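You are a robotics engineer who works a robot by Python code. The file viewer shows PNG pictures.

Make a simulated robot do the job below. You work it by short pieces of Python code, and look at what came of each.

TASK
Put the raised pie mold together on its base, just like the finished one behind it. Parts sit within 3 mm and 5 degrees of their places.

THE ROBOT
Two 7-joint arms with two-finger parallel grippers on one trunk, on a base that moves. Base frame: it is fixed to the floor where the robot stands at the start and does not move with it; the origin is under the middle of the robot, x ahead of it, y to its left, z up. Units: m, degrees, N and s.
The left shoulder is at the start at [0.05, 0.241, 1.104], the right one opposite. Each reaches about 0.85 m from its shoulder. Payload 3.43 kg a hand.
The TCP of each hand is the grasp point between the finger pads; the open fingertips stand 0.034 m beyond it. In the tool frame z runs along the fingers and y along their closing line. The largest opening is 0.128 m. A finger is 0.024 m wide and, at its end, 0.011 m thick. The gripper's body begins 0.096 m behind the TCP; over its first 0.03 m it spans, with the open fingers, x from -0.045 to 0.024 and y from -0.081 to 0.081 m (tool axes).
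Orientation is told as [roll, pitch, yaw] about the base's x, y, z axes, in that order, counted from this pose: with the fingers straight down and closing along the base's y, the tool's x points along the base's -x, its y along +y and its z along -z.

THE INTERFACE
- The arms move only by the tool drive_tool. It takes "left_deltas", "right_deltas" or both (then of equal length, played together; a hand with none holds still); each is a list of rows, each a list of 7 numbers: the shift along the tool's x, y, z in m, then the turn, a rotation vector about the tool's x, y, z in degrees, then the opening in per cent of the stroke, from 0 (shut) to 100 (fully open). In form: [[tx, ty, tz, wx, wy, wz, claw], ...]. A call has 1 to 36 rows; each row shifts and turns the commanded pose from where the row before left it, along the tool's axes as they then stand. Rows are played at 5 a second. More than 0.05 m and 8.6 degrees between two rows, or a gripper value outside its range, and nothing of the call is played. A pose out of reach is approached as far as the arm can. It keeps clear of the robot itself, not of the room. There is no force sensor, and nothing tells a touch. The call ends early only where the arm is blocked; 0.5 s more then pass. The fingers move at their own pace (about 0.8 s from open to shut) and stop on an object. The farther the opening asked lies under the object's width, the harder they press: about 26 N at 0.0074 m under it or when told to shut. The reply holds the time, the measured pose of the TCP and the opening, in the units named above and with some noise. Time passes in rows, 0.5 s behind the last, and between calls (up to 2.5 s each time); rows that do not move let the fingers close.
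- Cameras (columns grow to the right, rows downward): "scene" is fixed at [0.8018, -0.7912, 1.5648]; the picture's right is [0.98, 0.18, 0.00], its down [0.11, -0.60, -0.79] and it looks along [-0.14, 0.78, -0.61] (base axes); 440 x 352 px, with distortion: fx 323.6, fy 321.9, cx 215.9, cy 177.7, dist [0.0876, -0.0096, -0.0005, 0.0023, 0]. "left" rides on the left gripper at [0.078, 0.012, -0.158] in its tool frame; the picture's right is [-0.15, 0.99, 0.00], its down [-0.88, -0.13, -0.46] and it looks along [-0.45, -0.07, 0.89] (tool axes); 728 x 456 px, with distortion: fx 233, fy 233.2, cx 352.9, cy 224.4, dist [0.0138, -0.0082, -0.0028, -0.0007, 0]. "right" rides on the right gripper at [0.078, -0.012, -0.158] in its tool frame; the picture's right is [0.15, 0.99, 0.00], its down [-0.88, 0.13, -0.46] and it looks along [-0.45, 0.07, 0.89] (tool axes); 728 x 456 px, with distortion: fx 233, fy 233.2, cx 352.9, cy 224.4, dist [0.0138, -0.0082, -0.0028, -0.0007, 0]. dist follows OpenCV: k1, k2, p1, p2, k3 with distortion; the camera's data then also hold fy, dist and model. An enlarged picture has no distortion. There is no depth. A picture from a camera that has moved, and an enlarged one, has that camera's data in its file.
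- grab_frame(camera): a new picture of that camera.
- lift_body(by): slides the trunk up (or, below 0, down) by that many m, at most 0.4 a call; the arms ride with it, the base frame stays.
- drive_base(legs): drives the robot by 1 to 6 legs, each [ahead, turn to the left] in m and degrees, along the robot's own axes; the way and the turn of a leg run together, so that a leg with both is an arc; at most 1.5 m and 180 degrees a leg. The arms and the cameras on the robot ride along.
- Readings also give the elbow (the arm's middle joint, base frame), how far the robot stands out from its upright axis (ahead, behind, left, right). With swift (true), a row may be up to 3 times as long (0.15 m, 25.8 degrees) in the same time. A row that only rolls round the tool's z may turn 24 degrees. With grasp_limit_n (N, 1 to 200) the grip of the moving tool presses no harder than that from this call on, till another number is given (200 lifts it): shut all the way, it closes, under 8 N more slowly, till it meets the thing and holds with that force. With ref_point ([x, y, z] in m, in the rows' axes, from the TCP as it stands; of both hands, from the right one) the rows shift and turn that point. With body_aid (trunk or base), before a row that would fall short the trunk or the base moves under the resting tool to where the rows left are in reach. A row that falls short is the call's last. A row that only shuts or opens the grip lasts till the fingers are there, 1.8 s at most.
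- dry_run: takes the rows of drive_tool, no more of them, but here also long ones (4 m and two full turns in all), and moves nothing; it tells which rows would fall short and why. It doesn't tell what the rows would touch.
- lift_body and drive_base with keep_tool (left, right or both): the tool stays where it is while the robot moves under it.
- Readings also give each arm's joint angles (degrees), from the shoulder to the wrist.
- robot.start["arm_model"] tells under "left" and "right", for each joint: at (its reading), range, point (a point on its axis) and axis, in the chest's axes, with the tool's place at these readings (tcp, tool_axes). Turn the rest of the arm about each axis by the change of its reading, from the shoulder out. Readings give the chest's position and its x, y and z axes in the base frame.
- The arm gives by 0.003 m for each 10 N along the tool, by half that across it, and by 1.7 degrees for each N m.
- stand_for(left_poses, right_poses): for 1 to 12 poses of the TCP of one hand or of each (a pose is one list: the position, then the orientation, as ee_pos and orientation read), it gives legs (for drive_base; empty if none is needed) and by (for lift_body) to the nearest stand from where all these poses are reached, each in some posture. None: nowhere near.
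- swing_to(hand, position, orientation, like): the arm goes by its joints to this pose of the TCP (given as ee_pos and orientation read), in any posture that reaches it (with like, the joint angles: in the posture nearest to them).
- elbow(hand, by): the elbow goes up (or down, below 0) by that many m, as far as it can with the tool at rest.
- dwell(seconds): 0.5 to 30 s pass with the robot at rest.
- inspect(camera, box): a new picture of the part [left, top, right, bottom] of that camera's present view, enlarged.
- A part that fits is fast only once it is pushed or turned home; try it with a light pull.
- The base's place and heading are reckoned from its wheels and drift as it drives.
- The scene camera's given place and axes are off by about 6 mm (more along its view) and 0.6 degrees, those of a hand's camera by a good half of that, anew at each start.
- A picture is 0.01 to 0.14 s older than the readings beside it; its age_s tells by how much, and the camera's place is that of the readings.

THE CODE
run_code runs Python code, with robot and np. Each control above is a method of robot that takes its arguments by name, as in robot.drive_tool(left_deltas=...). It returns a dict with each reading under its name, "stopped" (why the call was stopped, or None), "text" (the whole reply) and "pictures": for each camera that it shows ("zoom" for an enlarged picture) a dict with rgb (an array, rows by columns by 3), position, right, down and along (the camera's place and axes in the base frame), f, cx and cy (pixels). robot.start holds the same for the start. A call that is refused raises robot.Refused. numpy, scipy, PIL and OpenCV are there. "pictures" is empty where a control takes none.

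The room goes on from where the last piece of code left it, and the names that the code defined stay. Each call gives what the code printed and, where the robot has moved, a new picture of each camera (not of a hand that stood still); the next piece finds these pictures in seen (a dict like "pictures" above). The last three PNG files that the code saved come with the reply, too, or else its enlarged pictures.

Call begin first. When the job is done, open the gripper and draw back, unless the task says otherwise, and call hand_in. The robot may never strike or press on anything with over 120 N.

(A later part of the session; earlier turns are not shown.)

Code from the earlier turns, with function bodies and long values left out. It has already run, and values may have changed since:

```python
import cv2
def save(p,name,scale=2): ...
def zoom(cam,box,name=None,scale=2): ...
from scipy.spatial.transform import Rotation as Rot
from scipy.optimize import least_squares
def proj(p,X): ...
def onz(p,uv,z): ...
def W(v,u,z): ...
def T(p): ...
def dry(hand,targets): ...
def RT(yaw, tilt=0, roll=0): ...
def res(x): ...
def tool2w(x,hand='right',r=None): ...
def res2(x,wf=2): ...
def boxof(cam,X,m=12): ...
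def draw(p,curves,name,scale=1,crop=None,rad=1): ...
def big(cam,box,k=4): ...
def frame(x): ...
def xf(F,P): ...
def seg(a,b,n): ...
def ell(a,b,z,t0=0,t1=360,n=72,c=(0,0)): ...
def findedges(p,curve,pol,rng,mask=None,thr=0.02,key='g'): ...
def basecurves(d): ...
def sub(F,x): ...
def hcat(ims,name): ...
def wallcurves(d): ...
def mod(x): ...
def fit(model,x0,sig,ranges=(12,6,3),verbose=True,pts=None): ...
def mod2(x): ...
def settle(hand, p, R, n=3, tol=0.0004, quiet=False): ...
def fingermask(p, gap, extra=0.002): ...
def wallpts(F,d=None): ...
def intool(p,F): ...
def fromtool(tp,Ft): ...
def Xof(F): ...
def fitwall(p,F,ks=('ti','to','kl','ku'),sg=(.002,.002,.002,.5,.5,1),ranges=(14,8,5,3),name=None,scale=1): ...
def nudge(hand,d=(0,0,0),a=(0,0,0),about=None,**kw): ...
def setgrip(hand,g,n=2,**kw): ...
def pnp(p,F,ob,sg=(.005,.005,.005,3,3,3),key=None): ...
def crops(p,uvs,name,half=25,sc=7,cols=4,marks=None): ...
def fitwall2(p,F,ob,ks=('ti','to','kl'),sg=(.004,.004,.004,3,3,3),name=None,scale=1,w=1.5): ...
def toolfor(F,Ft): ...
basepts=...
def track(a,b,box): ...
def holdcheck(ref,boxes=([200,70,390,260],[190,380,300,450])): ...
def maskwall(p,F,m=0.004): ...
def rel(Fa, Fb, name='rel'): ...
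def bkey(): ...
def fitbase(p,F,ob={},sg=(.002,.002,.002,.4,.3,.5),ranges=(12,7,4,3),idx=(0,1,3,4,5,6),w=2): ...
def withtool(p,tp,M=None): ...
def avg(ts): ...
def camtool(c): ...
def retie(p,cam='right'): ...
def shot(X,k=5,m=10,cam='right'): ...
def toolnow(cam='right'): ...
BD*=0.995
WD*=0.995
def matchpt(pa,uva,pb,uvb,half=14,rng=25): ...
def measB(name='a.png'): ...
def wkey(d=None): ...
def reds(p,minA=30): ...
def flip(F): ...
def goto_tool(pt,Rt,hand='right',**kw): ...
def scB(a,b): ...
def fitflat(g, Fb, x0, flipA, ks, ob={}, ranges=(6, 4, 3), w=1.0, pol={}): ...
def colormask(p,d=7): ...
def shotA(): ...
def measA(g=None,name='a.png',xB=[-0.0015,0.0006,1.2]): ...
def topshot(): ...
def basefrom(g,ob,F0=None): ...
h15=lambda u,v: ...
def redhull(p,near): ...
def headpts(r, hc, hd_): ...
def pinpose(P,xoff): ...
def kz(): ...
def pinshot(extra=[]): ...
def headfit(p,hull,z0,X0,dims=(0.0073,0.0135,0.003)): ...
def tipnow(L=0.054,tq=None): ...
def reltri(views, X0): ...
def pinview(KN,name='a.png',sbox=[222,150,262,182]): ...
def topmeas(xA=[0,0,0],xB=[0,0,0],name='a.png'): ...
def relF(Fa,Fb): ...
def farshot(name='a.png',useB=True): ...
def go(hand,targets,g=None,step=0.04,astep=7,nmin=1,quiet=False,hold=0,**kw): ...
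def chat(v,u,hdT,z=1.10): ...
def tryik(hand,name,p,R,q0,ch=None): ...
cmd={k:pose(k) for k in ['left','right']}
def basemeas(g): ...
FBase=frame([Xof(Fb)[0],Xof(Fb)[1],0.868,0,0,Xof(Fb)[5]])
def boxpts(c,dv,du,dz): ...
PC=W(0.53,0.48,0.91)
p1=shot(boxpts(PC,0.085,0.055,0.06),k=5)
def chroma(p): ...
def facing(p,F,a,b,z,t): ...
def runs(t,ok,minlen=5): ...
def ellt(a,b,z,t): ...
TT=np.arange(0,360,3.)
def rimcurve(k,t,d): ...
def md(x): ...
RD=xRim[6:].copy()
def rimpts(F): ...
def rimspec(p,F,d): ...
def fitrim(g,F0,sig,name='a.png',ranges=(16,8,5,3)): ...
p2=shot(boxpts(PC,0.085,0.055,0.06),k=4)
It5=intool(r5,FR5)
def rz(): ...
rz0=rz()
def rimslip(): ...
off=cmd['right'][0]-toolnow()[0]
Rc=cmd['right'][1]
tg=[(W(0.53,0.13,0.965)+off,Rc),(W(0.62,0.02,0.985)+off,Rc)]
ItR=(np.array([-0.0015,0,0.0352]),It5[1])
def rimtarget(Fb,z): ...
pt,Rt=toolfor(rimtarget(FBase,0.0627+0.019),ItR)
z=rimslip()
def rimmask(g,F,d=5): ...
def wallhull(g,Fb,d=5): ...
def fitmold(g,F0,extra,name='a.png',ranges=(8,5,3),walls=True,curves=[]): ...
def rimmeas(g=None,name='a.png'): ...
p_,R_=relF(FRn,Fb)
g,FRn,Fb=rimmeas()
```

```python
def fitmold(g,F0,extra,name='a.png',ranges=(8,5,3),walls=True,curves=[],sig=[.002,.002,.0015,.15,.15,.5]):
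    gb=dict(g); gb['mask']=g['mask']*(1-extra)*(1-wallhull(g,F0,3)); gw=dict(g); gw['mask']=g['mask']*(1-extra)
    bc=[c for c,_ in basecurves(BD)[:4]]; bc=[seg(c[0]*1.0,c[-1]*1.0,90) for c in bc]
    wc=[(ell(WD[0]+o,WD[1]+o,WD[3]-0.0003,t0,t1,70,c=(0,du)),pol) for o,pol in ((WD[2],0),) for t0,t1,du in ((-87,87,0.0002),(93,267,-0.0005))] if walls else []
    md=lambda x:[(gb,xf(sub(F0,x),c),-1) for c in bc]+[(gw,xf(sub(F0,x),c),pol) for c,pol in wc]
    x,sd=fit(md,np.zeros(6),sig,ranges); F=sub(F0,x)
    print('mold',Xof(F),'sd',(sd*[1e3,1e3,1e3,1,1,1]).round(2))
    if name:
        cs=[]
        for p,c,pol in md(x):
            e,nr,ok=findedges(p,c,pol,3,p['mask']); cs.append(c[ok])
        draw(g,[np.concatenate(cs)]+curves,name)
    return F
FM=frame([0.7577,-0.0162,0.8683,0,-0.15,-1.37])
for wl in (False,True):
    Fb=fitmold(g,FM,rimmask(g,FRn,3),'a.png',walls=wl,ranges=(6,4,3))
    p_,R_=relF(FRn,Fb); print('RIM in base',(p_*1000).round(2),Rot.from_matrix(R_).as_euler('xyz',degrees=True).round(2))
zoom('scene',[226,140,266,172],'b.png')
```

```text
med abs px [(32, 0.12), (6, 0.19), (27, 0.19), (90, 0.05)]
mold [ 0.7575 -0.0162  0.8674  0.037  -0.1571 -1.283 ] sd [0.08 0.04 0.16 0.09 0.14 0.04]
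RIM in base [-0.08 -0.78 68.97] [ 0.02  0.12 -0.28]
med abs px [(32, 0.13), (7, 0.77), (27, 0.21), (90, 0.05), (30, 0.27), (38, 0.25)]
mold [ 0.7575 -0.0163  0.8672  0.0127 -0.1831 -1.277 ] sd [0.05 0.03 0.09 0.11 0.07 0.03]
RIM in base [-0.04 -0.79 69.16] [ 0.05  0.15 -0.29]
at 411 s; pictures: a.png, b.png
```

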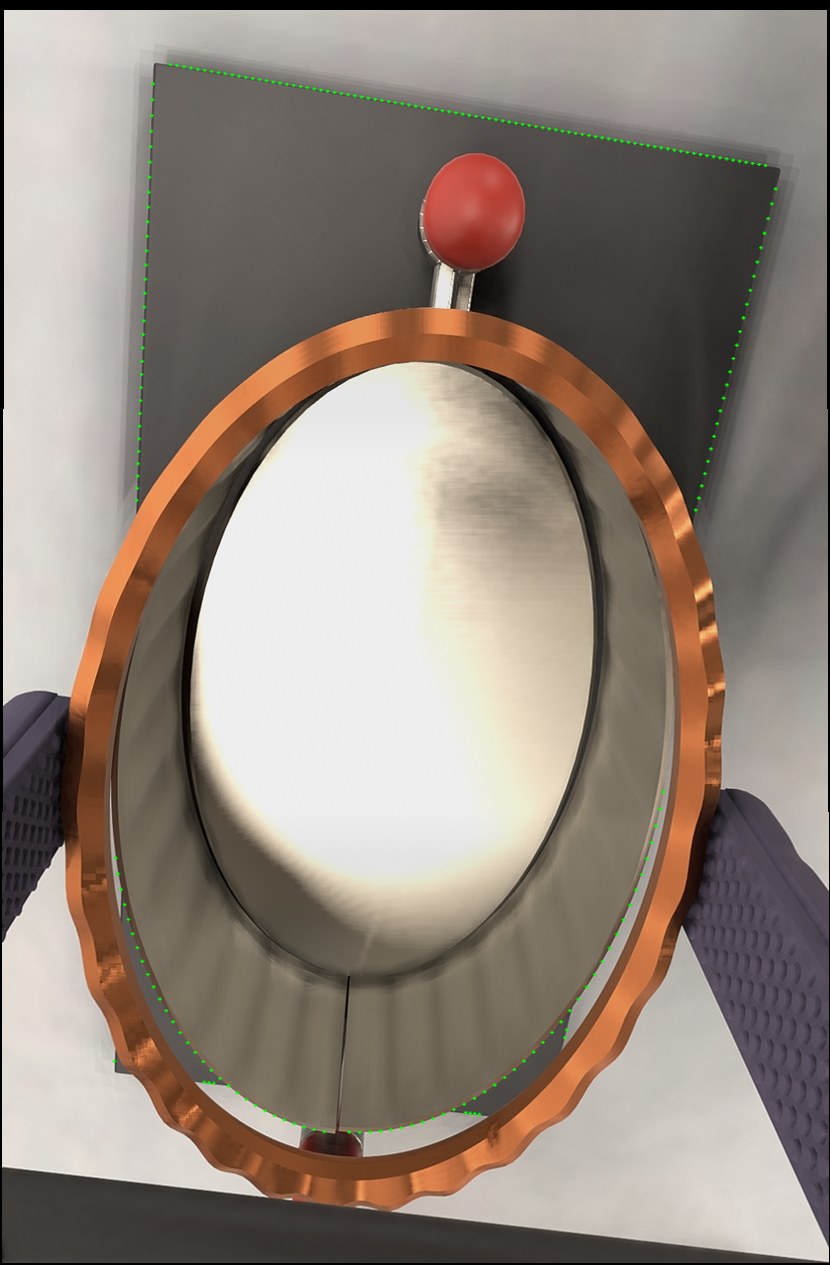

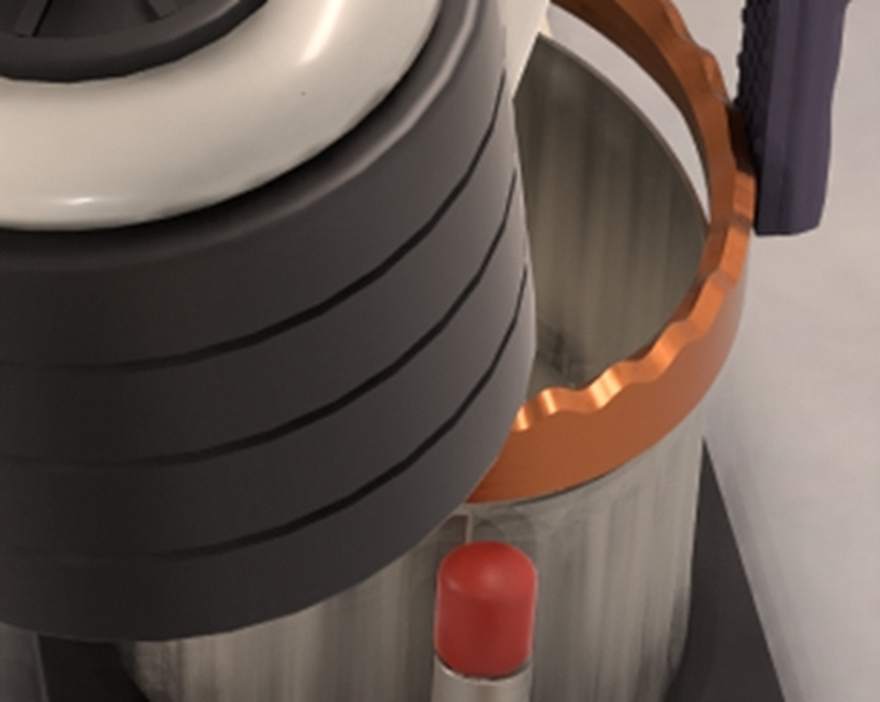

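```python
def rimmeas(g=None,name='a.png',walls=False):
    if g is None:
        g=shot(np.r_[rimpts(fromtool(toolnow(),ItR)),basepts(FBase)],k=5); g['mask']=colormask(g)
    FRn=fitrim(g,fromtool(g['tool'],ItR),[.001,.001,.001,.5,.7,.7],None,ranges=(8,5,3))
    print('in tool',intool(g,FRn)[0]*1000)
    Fb=fitmold(g,FM,rimmask(g,FRn,3),name,walls=walls,ranges=(8,5,3))
    p_,R_=relF(FRn,Fb); print('RIM in base',(p_*1000).round(2),Rot.from_matrix(R_).as_euler('xyz',degrees=True).round(2))
    return g,FRn,Fb
nudge('right',(0,0.0007,-0.0045),(0,0,0.2),step=0.001)
g,FRn,Fb=rimmeas(); rimslip()
zoom('scene',[226,140,266,172],'b.png')
```

```text
right T [ 0.7581 -0.0165  0.9658] err mm [ 2.6  1.4 -1.2] deg [ 0.25 -0.07 -0.08] gap 0.11 q [103.0, 74.9, -87.4, 102.6, 96.6, -104.0, -11.8] elb [ 0.6718 -0.2949  1.1288] chz 1.1039
med abs px [(16, 0.28), (38, 1.08), (32, 1.13), (9, 0.58)]
rim [ 0.7576 -0.0159  0.9309  0.2676 -0.0194 -1.4111] sd [0.07 0.07 0.24 0.22 0.65 0.24]
in tool [-1.4192 -0.0381 34.759 ]
med abs px [(35, 0.04), (2, 1.06), (26, 0.18), (90, 0.05)]
mold [ 0.7575 -0.016   0.8677  0.0107 -0.1717 -1.2615] sd [0.08 0.04 0.24 0.13 0.14 0.04]
RIM in base [ 0.24  0.14 63.18] [ 0.26  0.15 -0.15]
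slip px [(0, -1, 0.67), (0, 0, 0.89), (0, 1, 0.9), (-5, -1, 0.05)] gap 0.11
at 412 s; pictures: scene, right, a.png, b.png
```

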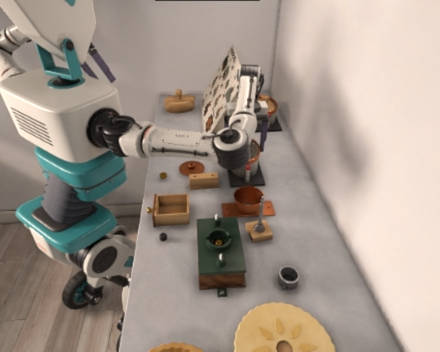

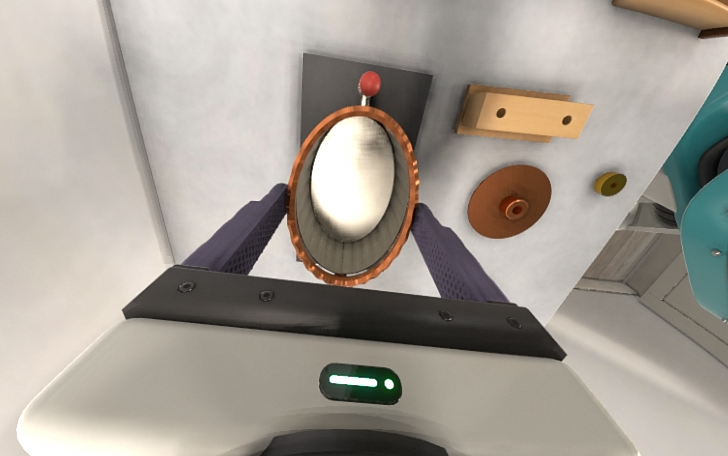

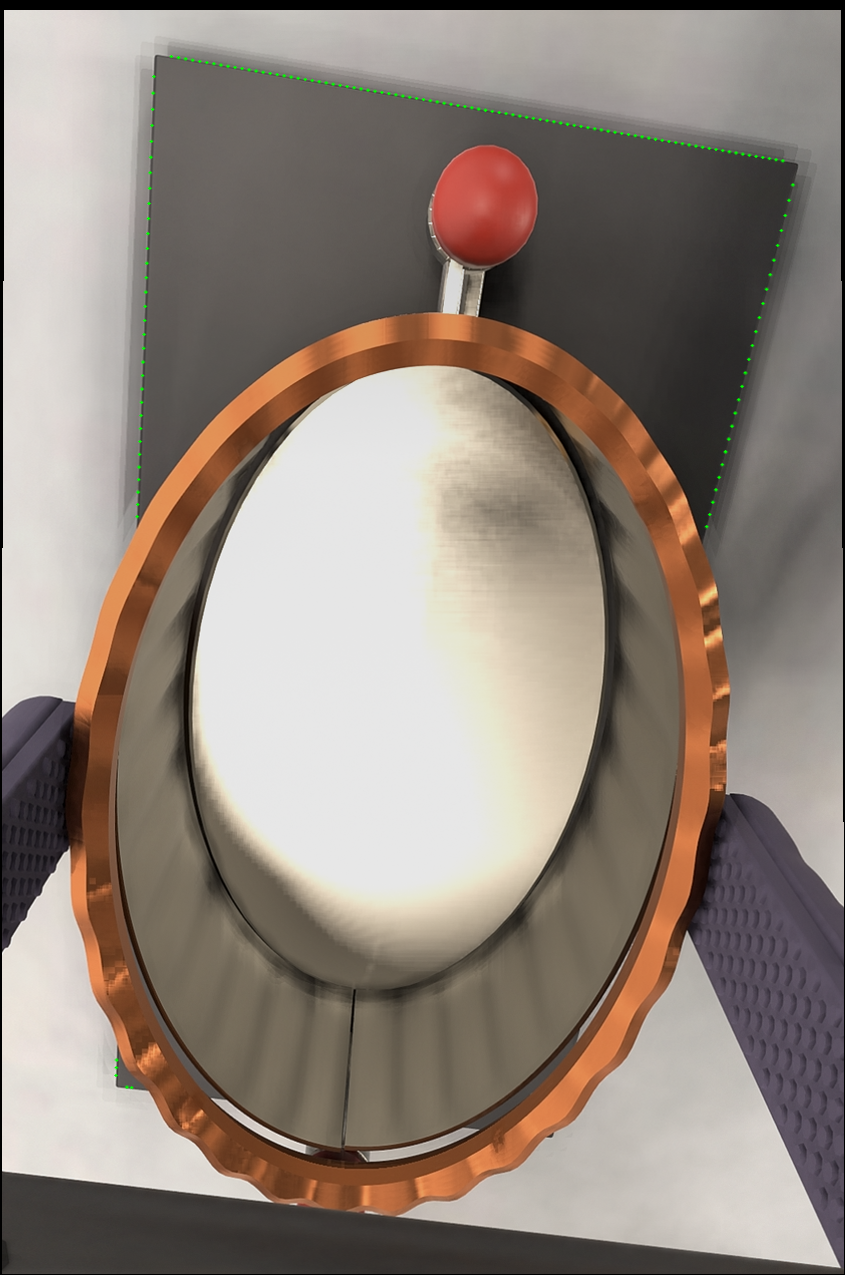

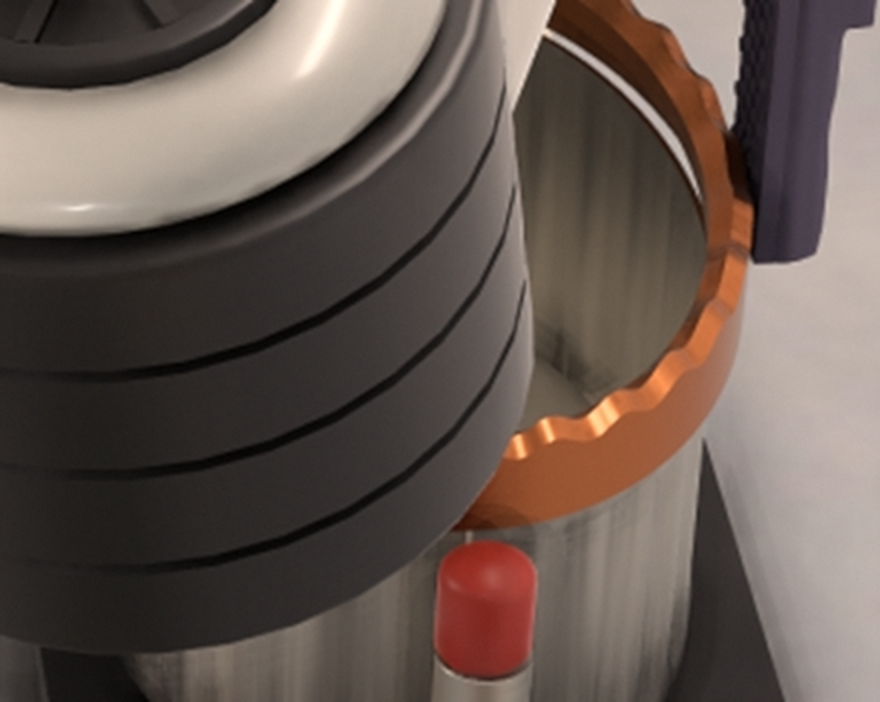

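```python
nudge('right',(0,0,-0.004),step=0.001)
g,FRn,Fb=rimmeas(); rimslip()
zoom('scene',[226,140,266,172],'b.png')
```

```text
right T [ 0.7559 -0.0183  0.9614] err mm [ 0.4 -0.3 -1.6] deg [ 0.15 -0.07 -0.08] gap 0.11 q [102.6, 75.1, -87.5, 103.0, 96.5, -103.6, -11.7] elb [ 0.6686 -0.2963  1.1258] chz 1.1038
med abs px [(16, 0.96), (38, 1.14), (34, 0.25), (9, 0.37)]
rim [ 0.7564 -0.0171  0.9271  0.2479 -0.0059 -1.4726] sd [0.06 0.07 0.22 0.2  0.65 0.24]
in tool [-1.4523 -0.0391 34.8067]
med abs px [(38, 0.15), (5, 0.11), (26, 0.3), (90, 0.06)]
mold [ 0.7572 -0.0173  0.8672 -0.0046 -0.1929 -1.2883] sd [0.07 0.04 0.16 0.09 0.13 0.04]
RIM in base [-0.67  0.18 59.88] [ 0.25  0.19 -0.18]
slip px [(0, -1, 0.67), (1, 0, 0.89), (0, 1, 0.88), (2, -12, 0.05)] gap 0.11
at 413 s; pictures: scene, right, a.png, b.png
```

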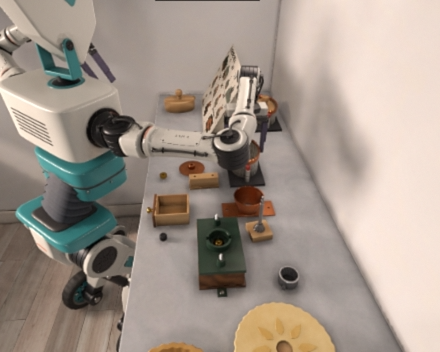

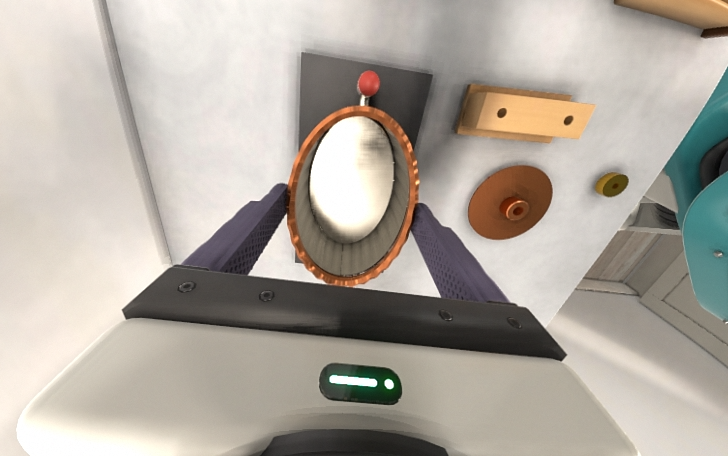

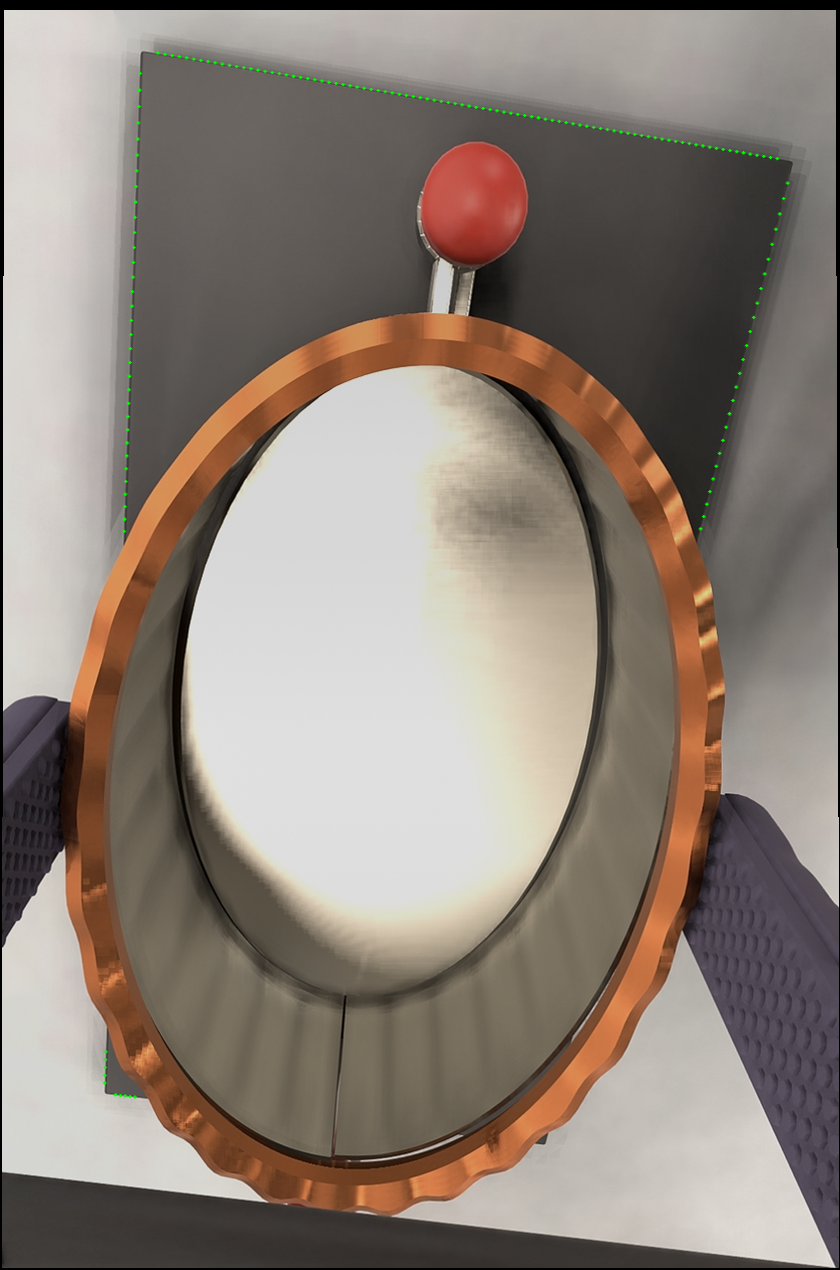

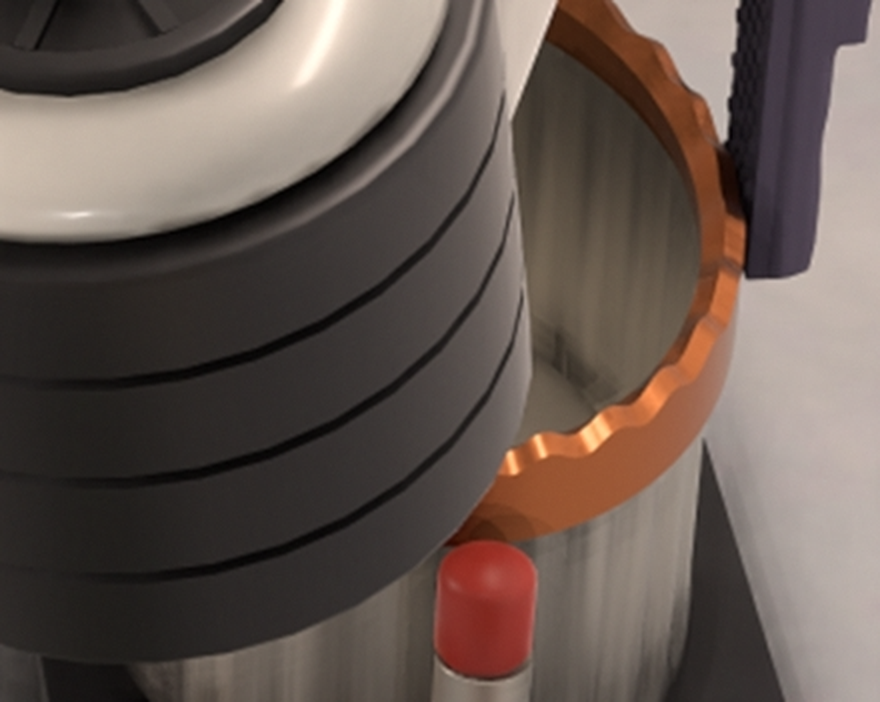

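```python
nudge('right',(0.0005,-0.0002,-0.005),step=0.001)
g,FRn,Fb=rimmeas(); rimslip()
zoom('scene',[226,140,266,172],'b.png')
```

```text
right T [ 0.7559 -0.0177  0.9581] err mm [-0.1  0.5  0.1] deg [ 0.16  0.03 -0.08] gap 0.11 q [102.0, 75.2, -87.7, 103.0, 96.2, -103.0, -11.8] elb [ 0.6686 -0.2955  1.1245] chz 1.1039
med abs px [(16, 1.19), (38, 0.09), (34, 0.17), (1, 1.36)]
rim [ 0.7562 -0.0163  0.9238 -0.1332  0.1176 -1.555 ] sd [0.06 0.08 0.19 0.27 0.65 0.24]
in tool [-1.4213 -0.0552 34.7983]
med abs px [(40, 0.12), (8, 0.19), (27, 0.23), (90, 0.05)]
mold [ 0.7567 -0.0162  0.8681  0.0223 -0.1932 -1.3018] sd [0.07 0.04 0.14 0.08 0.13 0.03]
RIM in base [-0.38 -0.09 55.65] [-0.16  0.31 -0.25]
slip px [(0, 0, 0.66), (0, 1, 0.84), (1, 0, 0.89), (-11, 5, 0.05)] gap 0.11
at 414 s; pictures: scene, right, a.png, b.png
```

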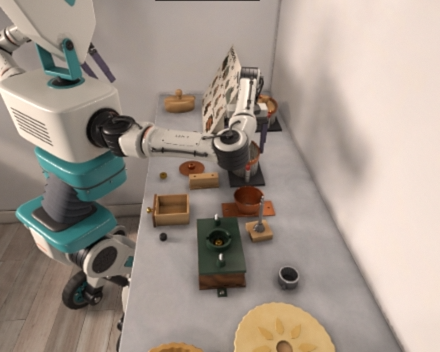

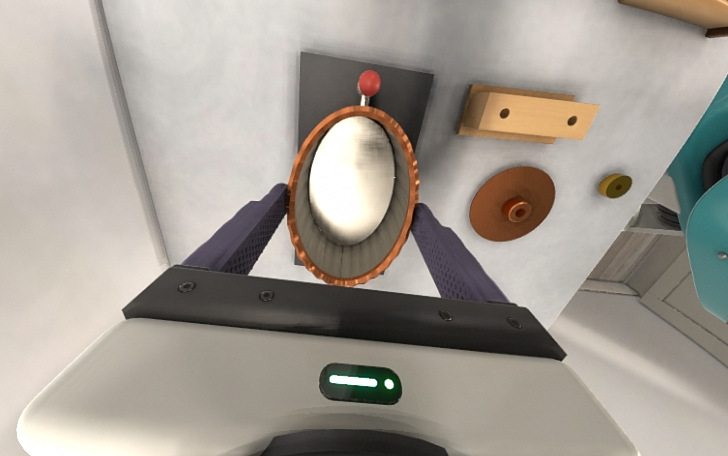

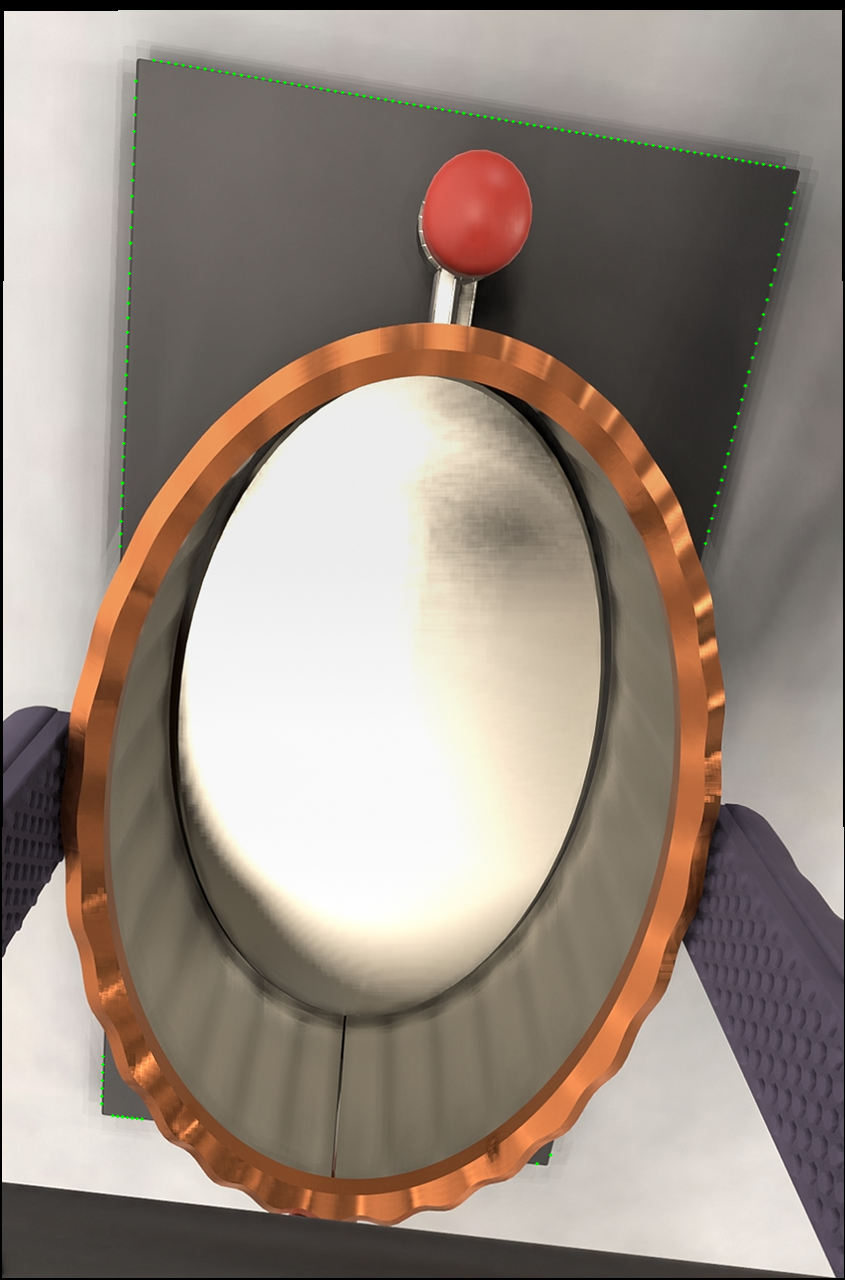

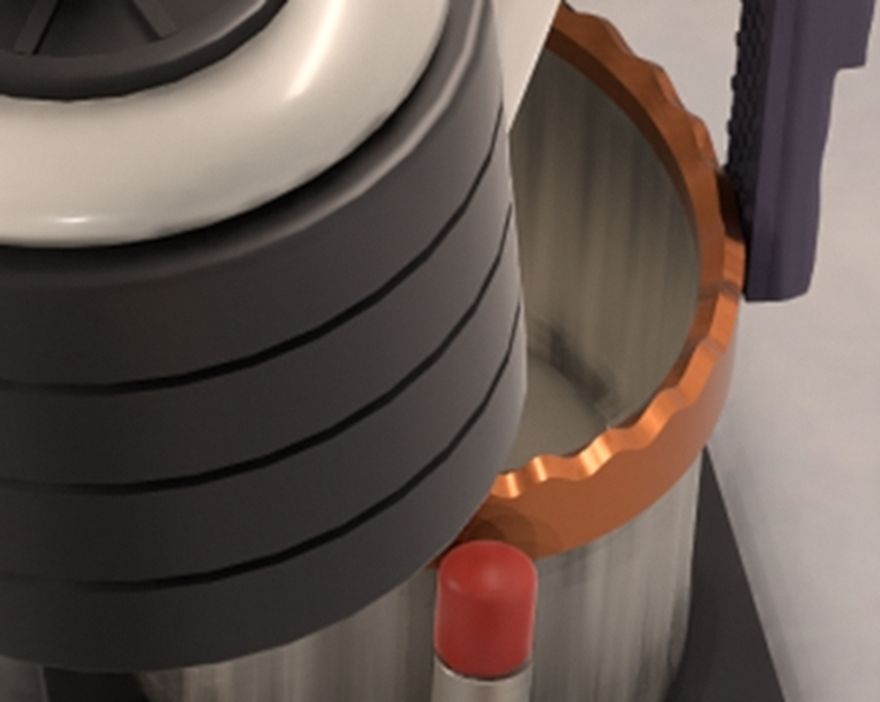

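```python
s0=zoom('scene',[226,140,266,172])
nudge('right',(0.0002,0,-0.0022),step=0.0008)
g,FRn,Fb=rimmeas(name=None); rimslip()
s1=zoom('scene',[226,140,266,172]); print('rim in scene',track(s0,s1,[300,200,360,270]))
hcat([cv2.resize(s['rgb'],None,fx=1.6,fy=1.6,interpolation=cv2.INTER_CUBIC) for s in (s0,s1)],'a.png')
```

```text
right T [ 0.756  -0.0175  0.9581] err mm [-0.2  0.6  2.3] deg [ 0.26  0.03 -0.08] gap 0.11 q [101.9, 75.2, -87.6, 102.9, 96.2, -102.9, -12.0] elb [ 0.6686 -0.2955  1.1245] chz 1.1029
med abs px [(16, 0.31), (38, 0.14), (34, 0.23), (1, 1.15)]
rim [ 0.7564 -0.0162  0.9238 -0.0444  0.1069 -1.5335] sd [0.06 0.08 0.2  0.27 0.65 0.24]
in tool [-1.3633 -0.0528 34.7862]
med abs px [(40, 0.1), (8, 0.24), (28, 0.3), (90, 0.05)]
mold [ 0.7567 -0.0162  0.8681  0.0508 -0.199  -1.3109] sd [0.07 0.04 0.14 0.09 0.13 0.03]
RIM in base [-0.12  0.08 55.71] [-0.1   0.31 -0.22]
slip px [(0, -1, 0.66), (0, 1, 0.84), (0, 1, 0.89), (9, -12, 0.05)] gap 0.11
rim in scene (array([0.2, 0.2]), 0.98)
at 415 s; pictures: scene, a.png
```

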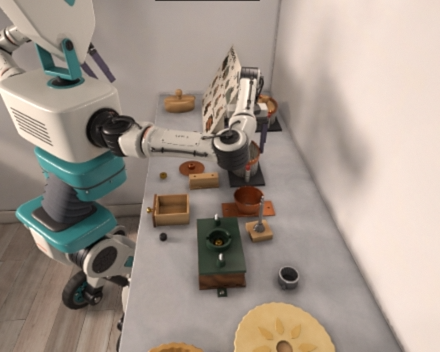

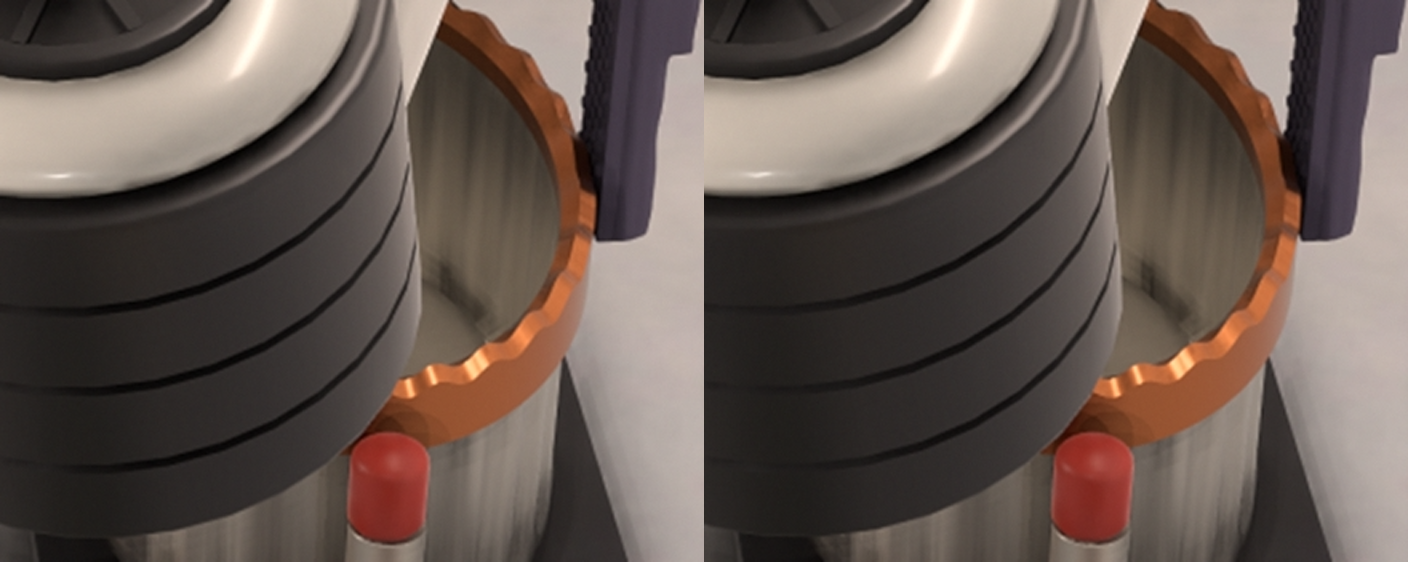

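```python
nudge('right',(0,0,0.002),step=0.001)
setgrip('right',100,4)
s2=zoom('scene',[226,140,266,172]); print('rim in scene',track(s1,s2,[300,200,360,270]))
nudge('right',(0,0,0.04),step=0.008)
goto_tool(W(0.752,-0.02,1.0),RT(88.7,10),step=0.01)
g=topshot(); Fb=basemeas(g); gR=g
FRn=fitrim(g,(xf(Fb,[0,0,0.0555]),Fb[1]),[.002,.002,.002,1,1,1],'a.png',ranges=(8,5,3))
p_,R_=relF(FRn,Fb); print('RIM in base',(p_*1000).round(2),Rot.from_matrix(R_).as_euler('xyz',degrees=True).round(2))
```

```text
right T [ 0.7577 -0.0181  0.9578] err mm [1.5 0.1 0. ] deg [ 0.25 -0.07  0.32] gap 0.11 q [101.9, 75.2, -87.5, 102.8, 96.2, -103.0, -12.5] elb [ 0.6686 -0.2955  1.1245] chz 1.1038
gap 0.1278 [ 0.7577 -0.0181  0.9578] None
rim in scene (array([0.2, 3.8]), 0.81)
right T [ 0.7569 -0.0192  0.9975] err mm [ 0.7 -1.  -0.3] deg [ 0.25 -0.07  0.32] gap 0.1278 q [105.1, 73.5, -84.4, 100.4, 98.2, -108.8, -12.4] elb [ 0.6723 -0.2893  1.1324] chz 1.1039
right T [ 0.7512 -0.0195  0.998 ] err mm [ 0.1 -0.5 -2.3] deg [ 0.38 -0.24  0.31] gap 0.1278 q [104.3, 81.0, -82.0, 105.5, 100.8, -100.7, -13.7] elb [ 0.6569 -0.3239  1.1241] chz 1.1039
base [ 0.7565 -0.0161  0.8677 -0.022  -0.0948 -1.2459] [-0.1  0.2 -0.  -0.1 -0.2 -0.1  0.3  0. ]
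med abs px [(31, 0.19), (29, 0.3), (28, 0.66), (19, 0.21), (12, 1.1)]
rim [ 0.7567 -0.0165  0.9254  0.2823  0.0579 -0.3236] sd [0.06 0.09 0.23 0.19 0.63 0.26]
RIM in base [ 0.35 -0.4  57.77] [0.31 0.15 0.92]
at 420 s; pictures: scene, right, a.png
```

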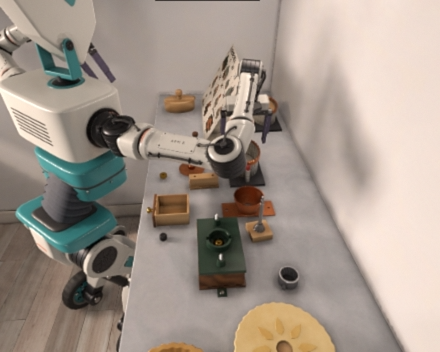

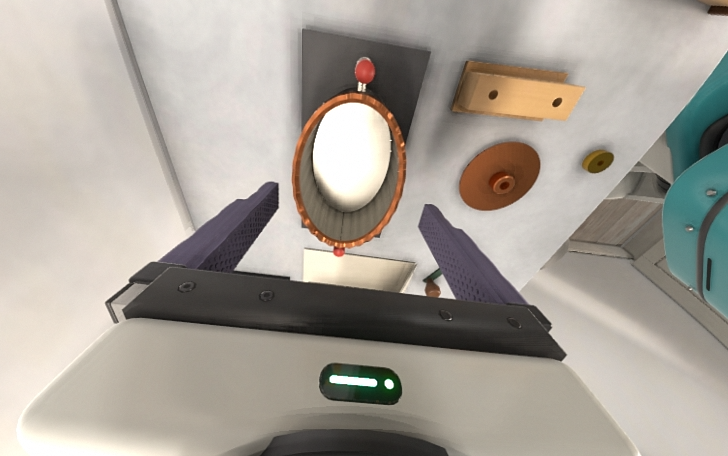

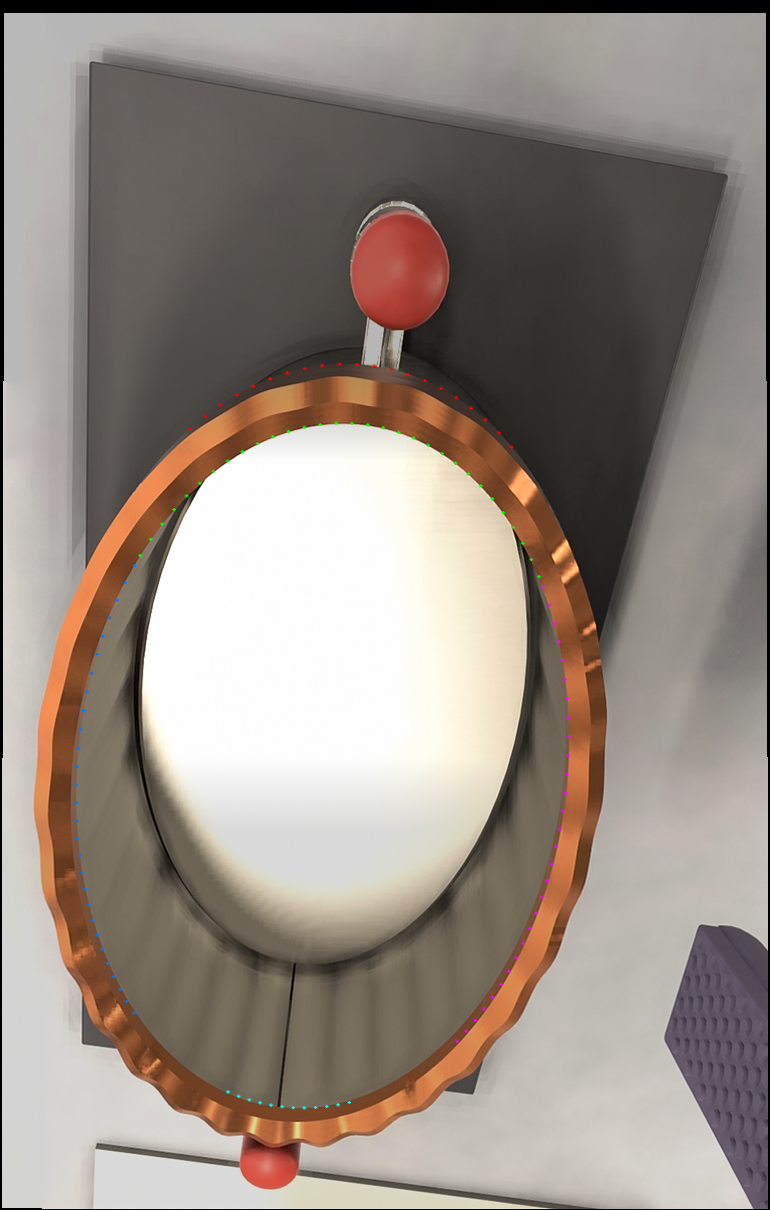

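```python
def rimspec_on(p,F,d):
    ai,bi,z1,z2,ao,bo,as_,bs=d; sp=[]
    f=facing(p,F,ai,bi,z1,TT)
    for t in runs(TT,(f>=0.0)&(f<0.5)): sp.append(('it',t,-1))
    for t in runs(TT,(f<0.0)): sp.append(('ib',t,-1))
    return sp
rimspec_free=rimspec; rimspec=rimspec_on
FRn=fitrim(gR,(xf(Fb,[0,0,0.055]),Fb[1]),[.002,.002,.002,.3,.3,1],'b.png',ranges=(8,5,3))
p_,R_=relF(FRn,Fb); print('RIM in base',(p_*1000).round(2),Rot.from_matrix(R_).as_euler('xyz',degrees=True).round(2))
go('right',[(W(0.60,0.04,1.02),RT(88.7,10)),(W(0.52,0.25,1.02),RT(92,20)),(W(0.525,0.39,1.01),RT(92,28))],step=0.025)
p3=shot(boxpts(PC,0.085,0.055,0.06),k=5); save(p3,'c.png',1)
a=zoom('scene',[215,132,275,180]); b=zoom('scene',[240,90,290,130])
hcat([cv2.resize(s['rgb'],None,fx=2,fy=2,interpolation=cv2.INTER_CUBIC) for s in (a,b)],'a.png'); sM,sF=a,b
```

```text
med abs px [(31, 0.16), (89, 0.06)]
rim [ 0.7572 -0.0165  0.9236 -0.2168 -0.0814 -0.9991] sd [0.05 0.1  0.23 0.15 0.29 0.16]
RIM in base [ 0.79 -0.31 55.91] [-0.19  0.01  0.25]
right T [0.5237 0.3883 1.0125] err mm [-1.3 -1.7  2.5] deg [ 0.1  -0.08  0.45] gap 0.1278 q [103.6, 16.7, -87.1, 82.4, 91.0, -72.4, 23.5] elb [0.6343 0.0007 1.174 ] chz 1.1004
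at 424 s; pictures: scene, right, b.png, c.png, a.png
```

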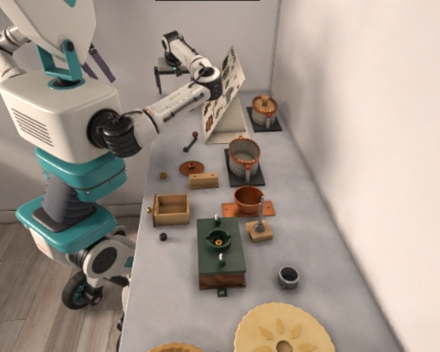

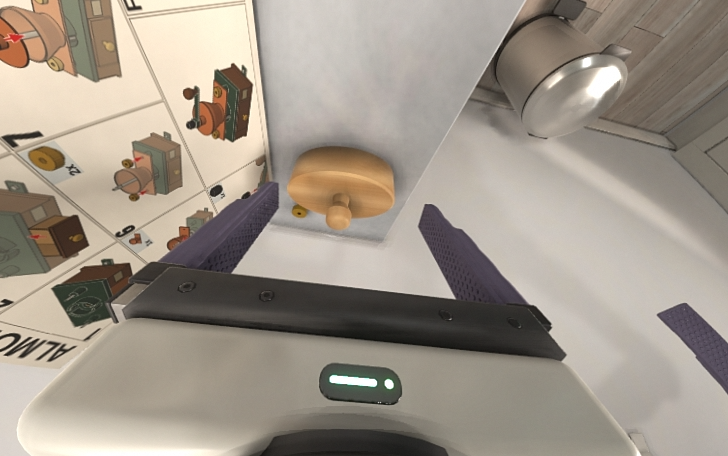

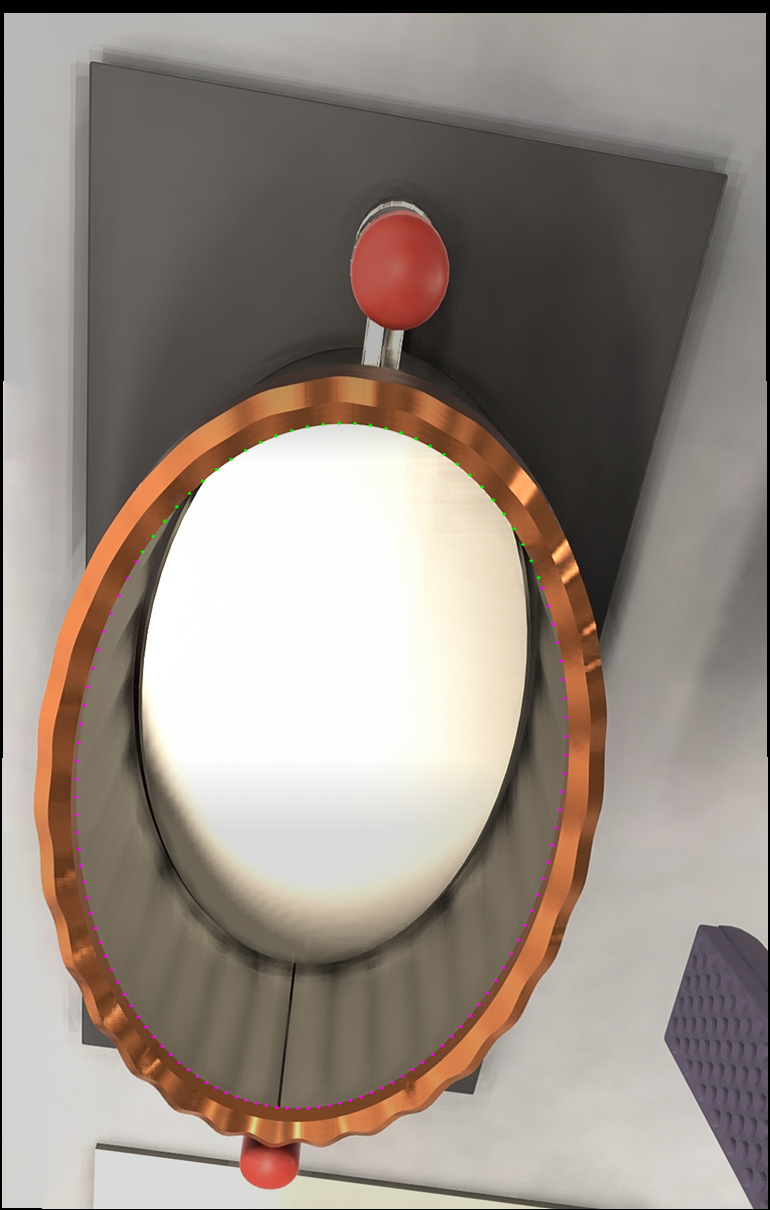

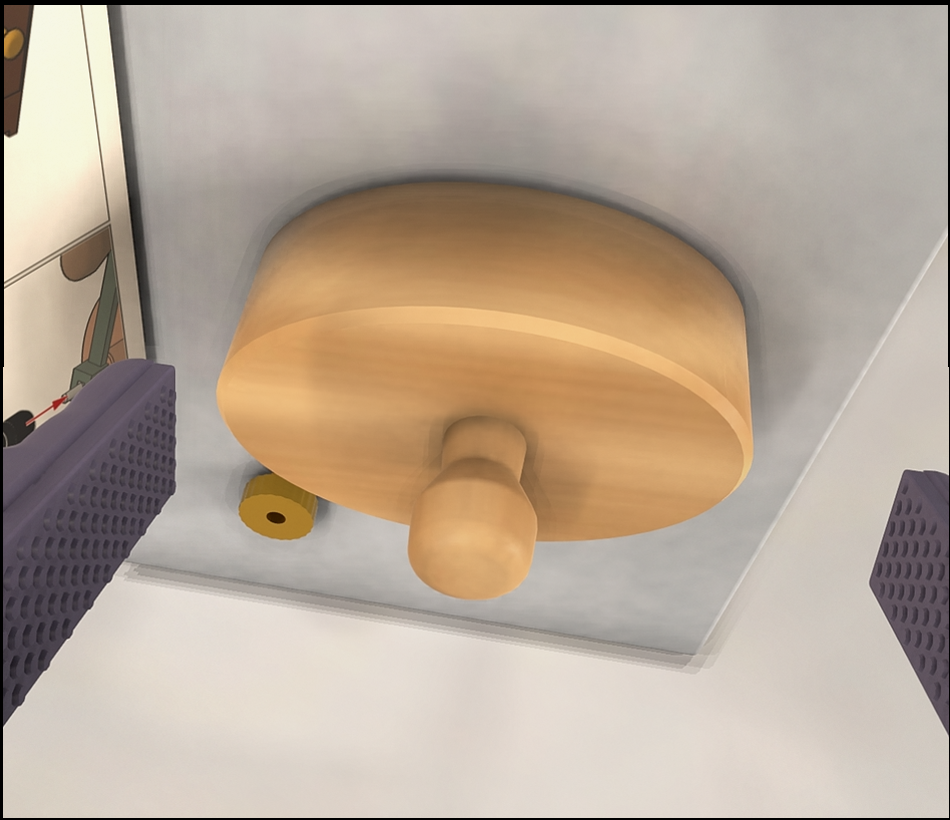

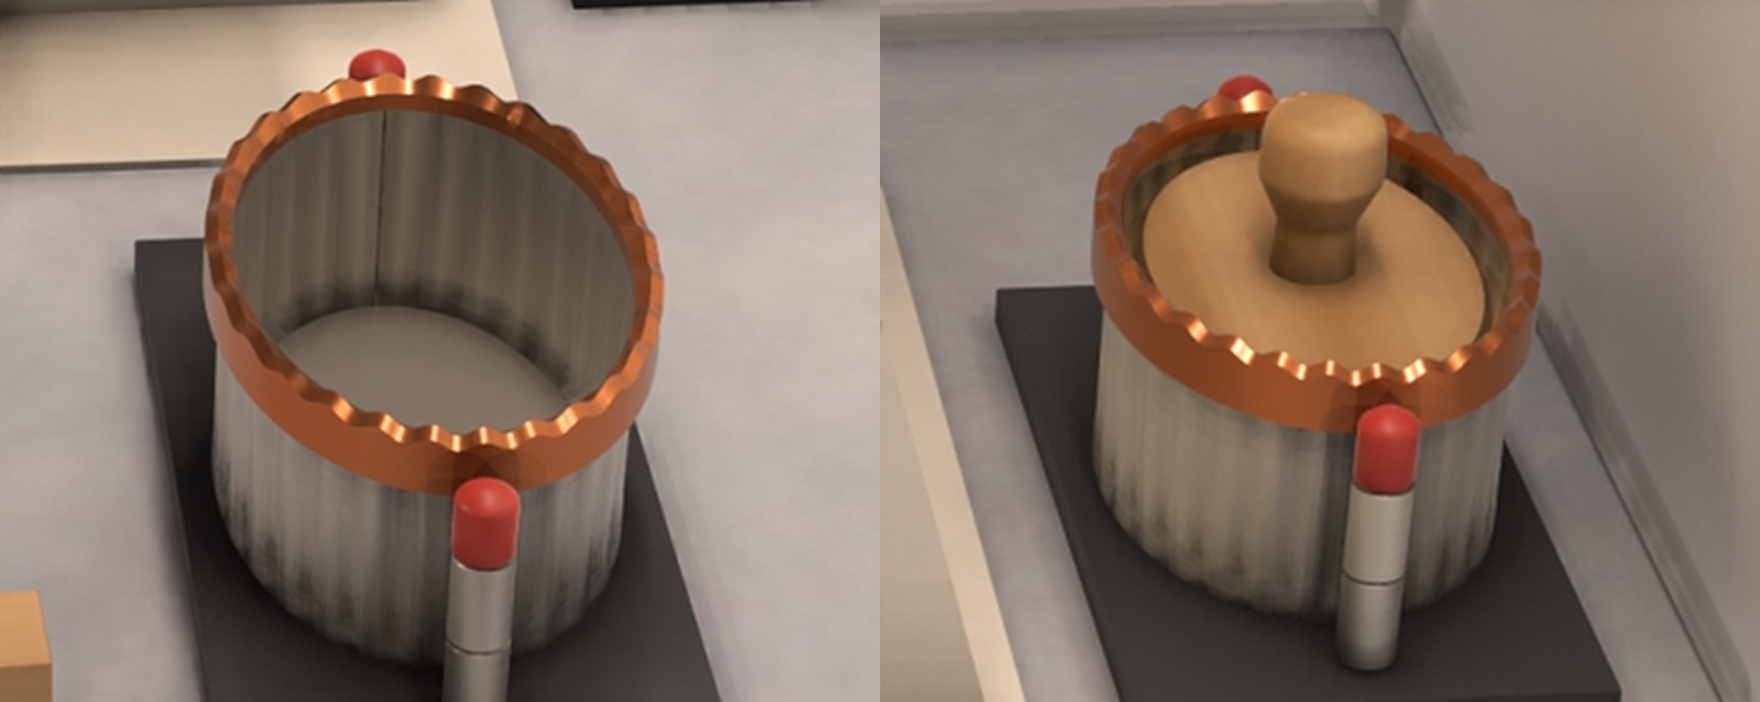

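```python
top1=[(640,211),(560,238),(470,318),(400,392),(340,480),(300,580),(287,660),(700,236),(750,310),(752,420),(710,550),(560,745),(460,805)]
top3=[(400,322),(500,328),(600,349),(700,400),(742,460),(700,515),(600,540),(330,503),(260,462),(222,395),(290,335)]
def distell(P_,a,b):
    return (np.hypot(P_[:,0]/b,P_[:,1]/a)-1)*b
def f(x):
    F=frame([x[0],x[1],0,0,0,x[2]]); o=[]
    for p,pts in ((p1,top1),(p3,top3)):
        P_=(onz(p,np.array(pts,float),x[3])-F[0])@F[1]; o.append(distell(P_,x[4],x[5]))
    return np.concatenate(o)*1000
s=least_squares(f,[0.53,0.48,-90,0.91,0.068,0.04]); print(s.x,s.fun.round(1))
xp=np.array([s.x[0],s.x[1],0.858,0,0,s.x[2]]); zt=s.x[3]-0.858
PD0=np.array([s.x[4],s.x[5],zt,0.002,0.002,-0.0,0.001])  # at,bt,zt, chamfer out, chamfer down, bottom radial offset, bottom z
def plugcurve(k,t,d):
    at,bt,zt,co,cd,bo,bz=d
    return {'t':lambda:ellt(at,bt,zt,t),'ts':lambda:ellt(at,bt,zt,t),'c':lambda:ellt(at+co,bt+co,zt-cd,t),'b':lambda:ellt(at+bo,bt+bo,bz,t)}[k]()
for p,n in ((p1,'a.png'),(p3,'b.png'),(p2,'c.png')):
    draw(p,[xf(frame(xp),plugcurve(k,TT,PD0)) for k in 'tcb']+[xf(frame(xp),[[0,0,zt+z] for z in np.arange(0,0.061,0.01)])],n)
```

```text
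[  0.5316   0.4772 -87.5856   0.9139   0.068    0.0411] [ 0.7  0.3 -1.8 -1.3 -0.3 -0.1 -0.4 -0.5 -0.6 -0.4 -0.1 -0.4 -0.8  0.1  0.5  1.3  0.7  0.6  0.4  0.3  1.2  0.1 -0.2  0.5]
at 424 s; pictures: a.png, b.png, c.png
```

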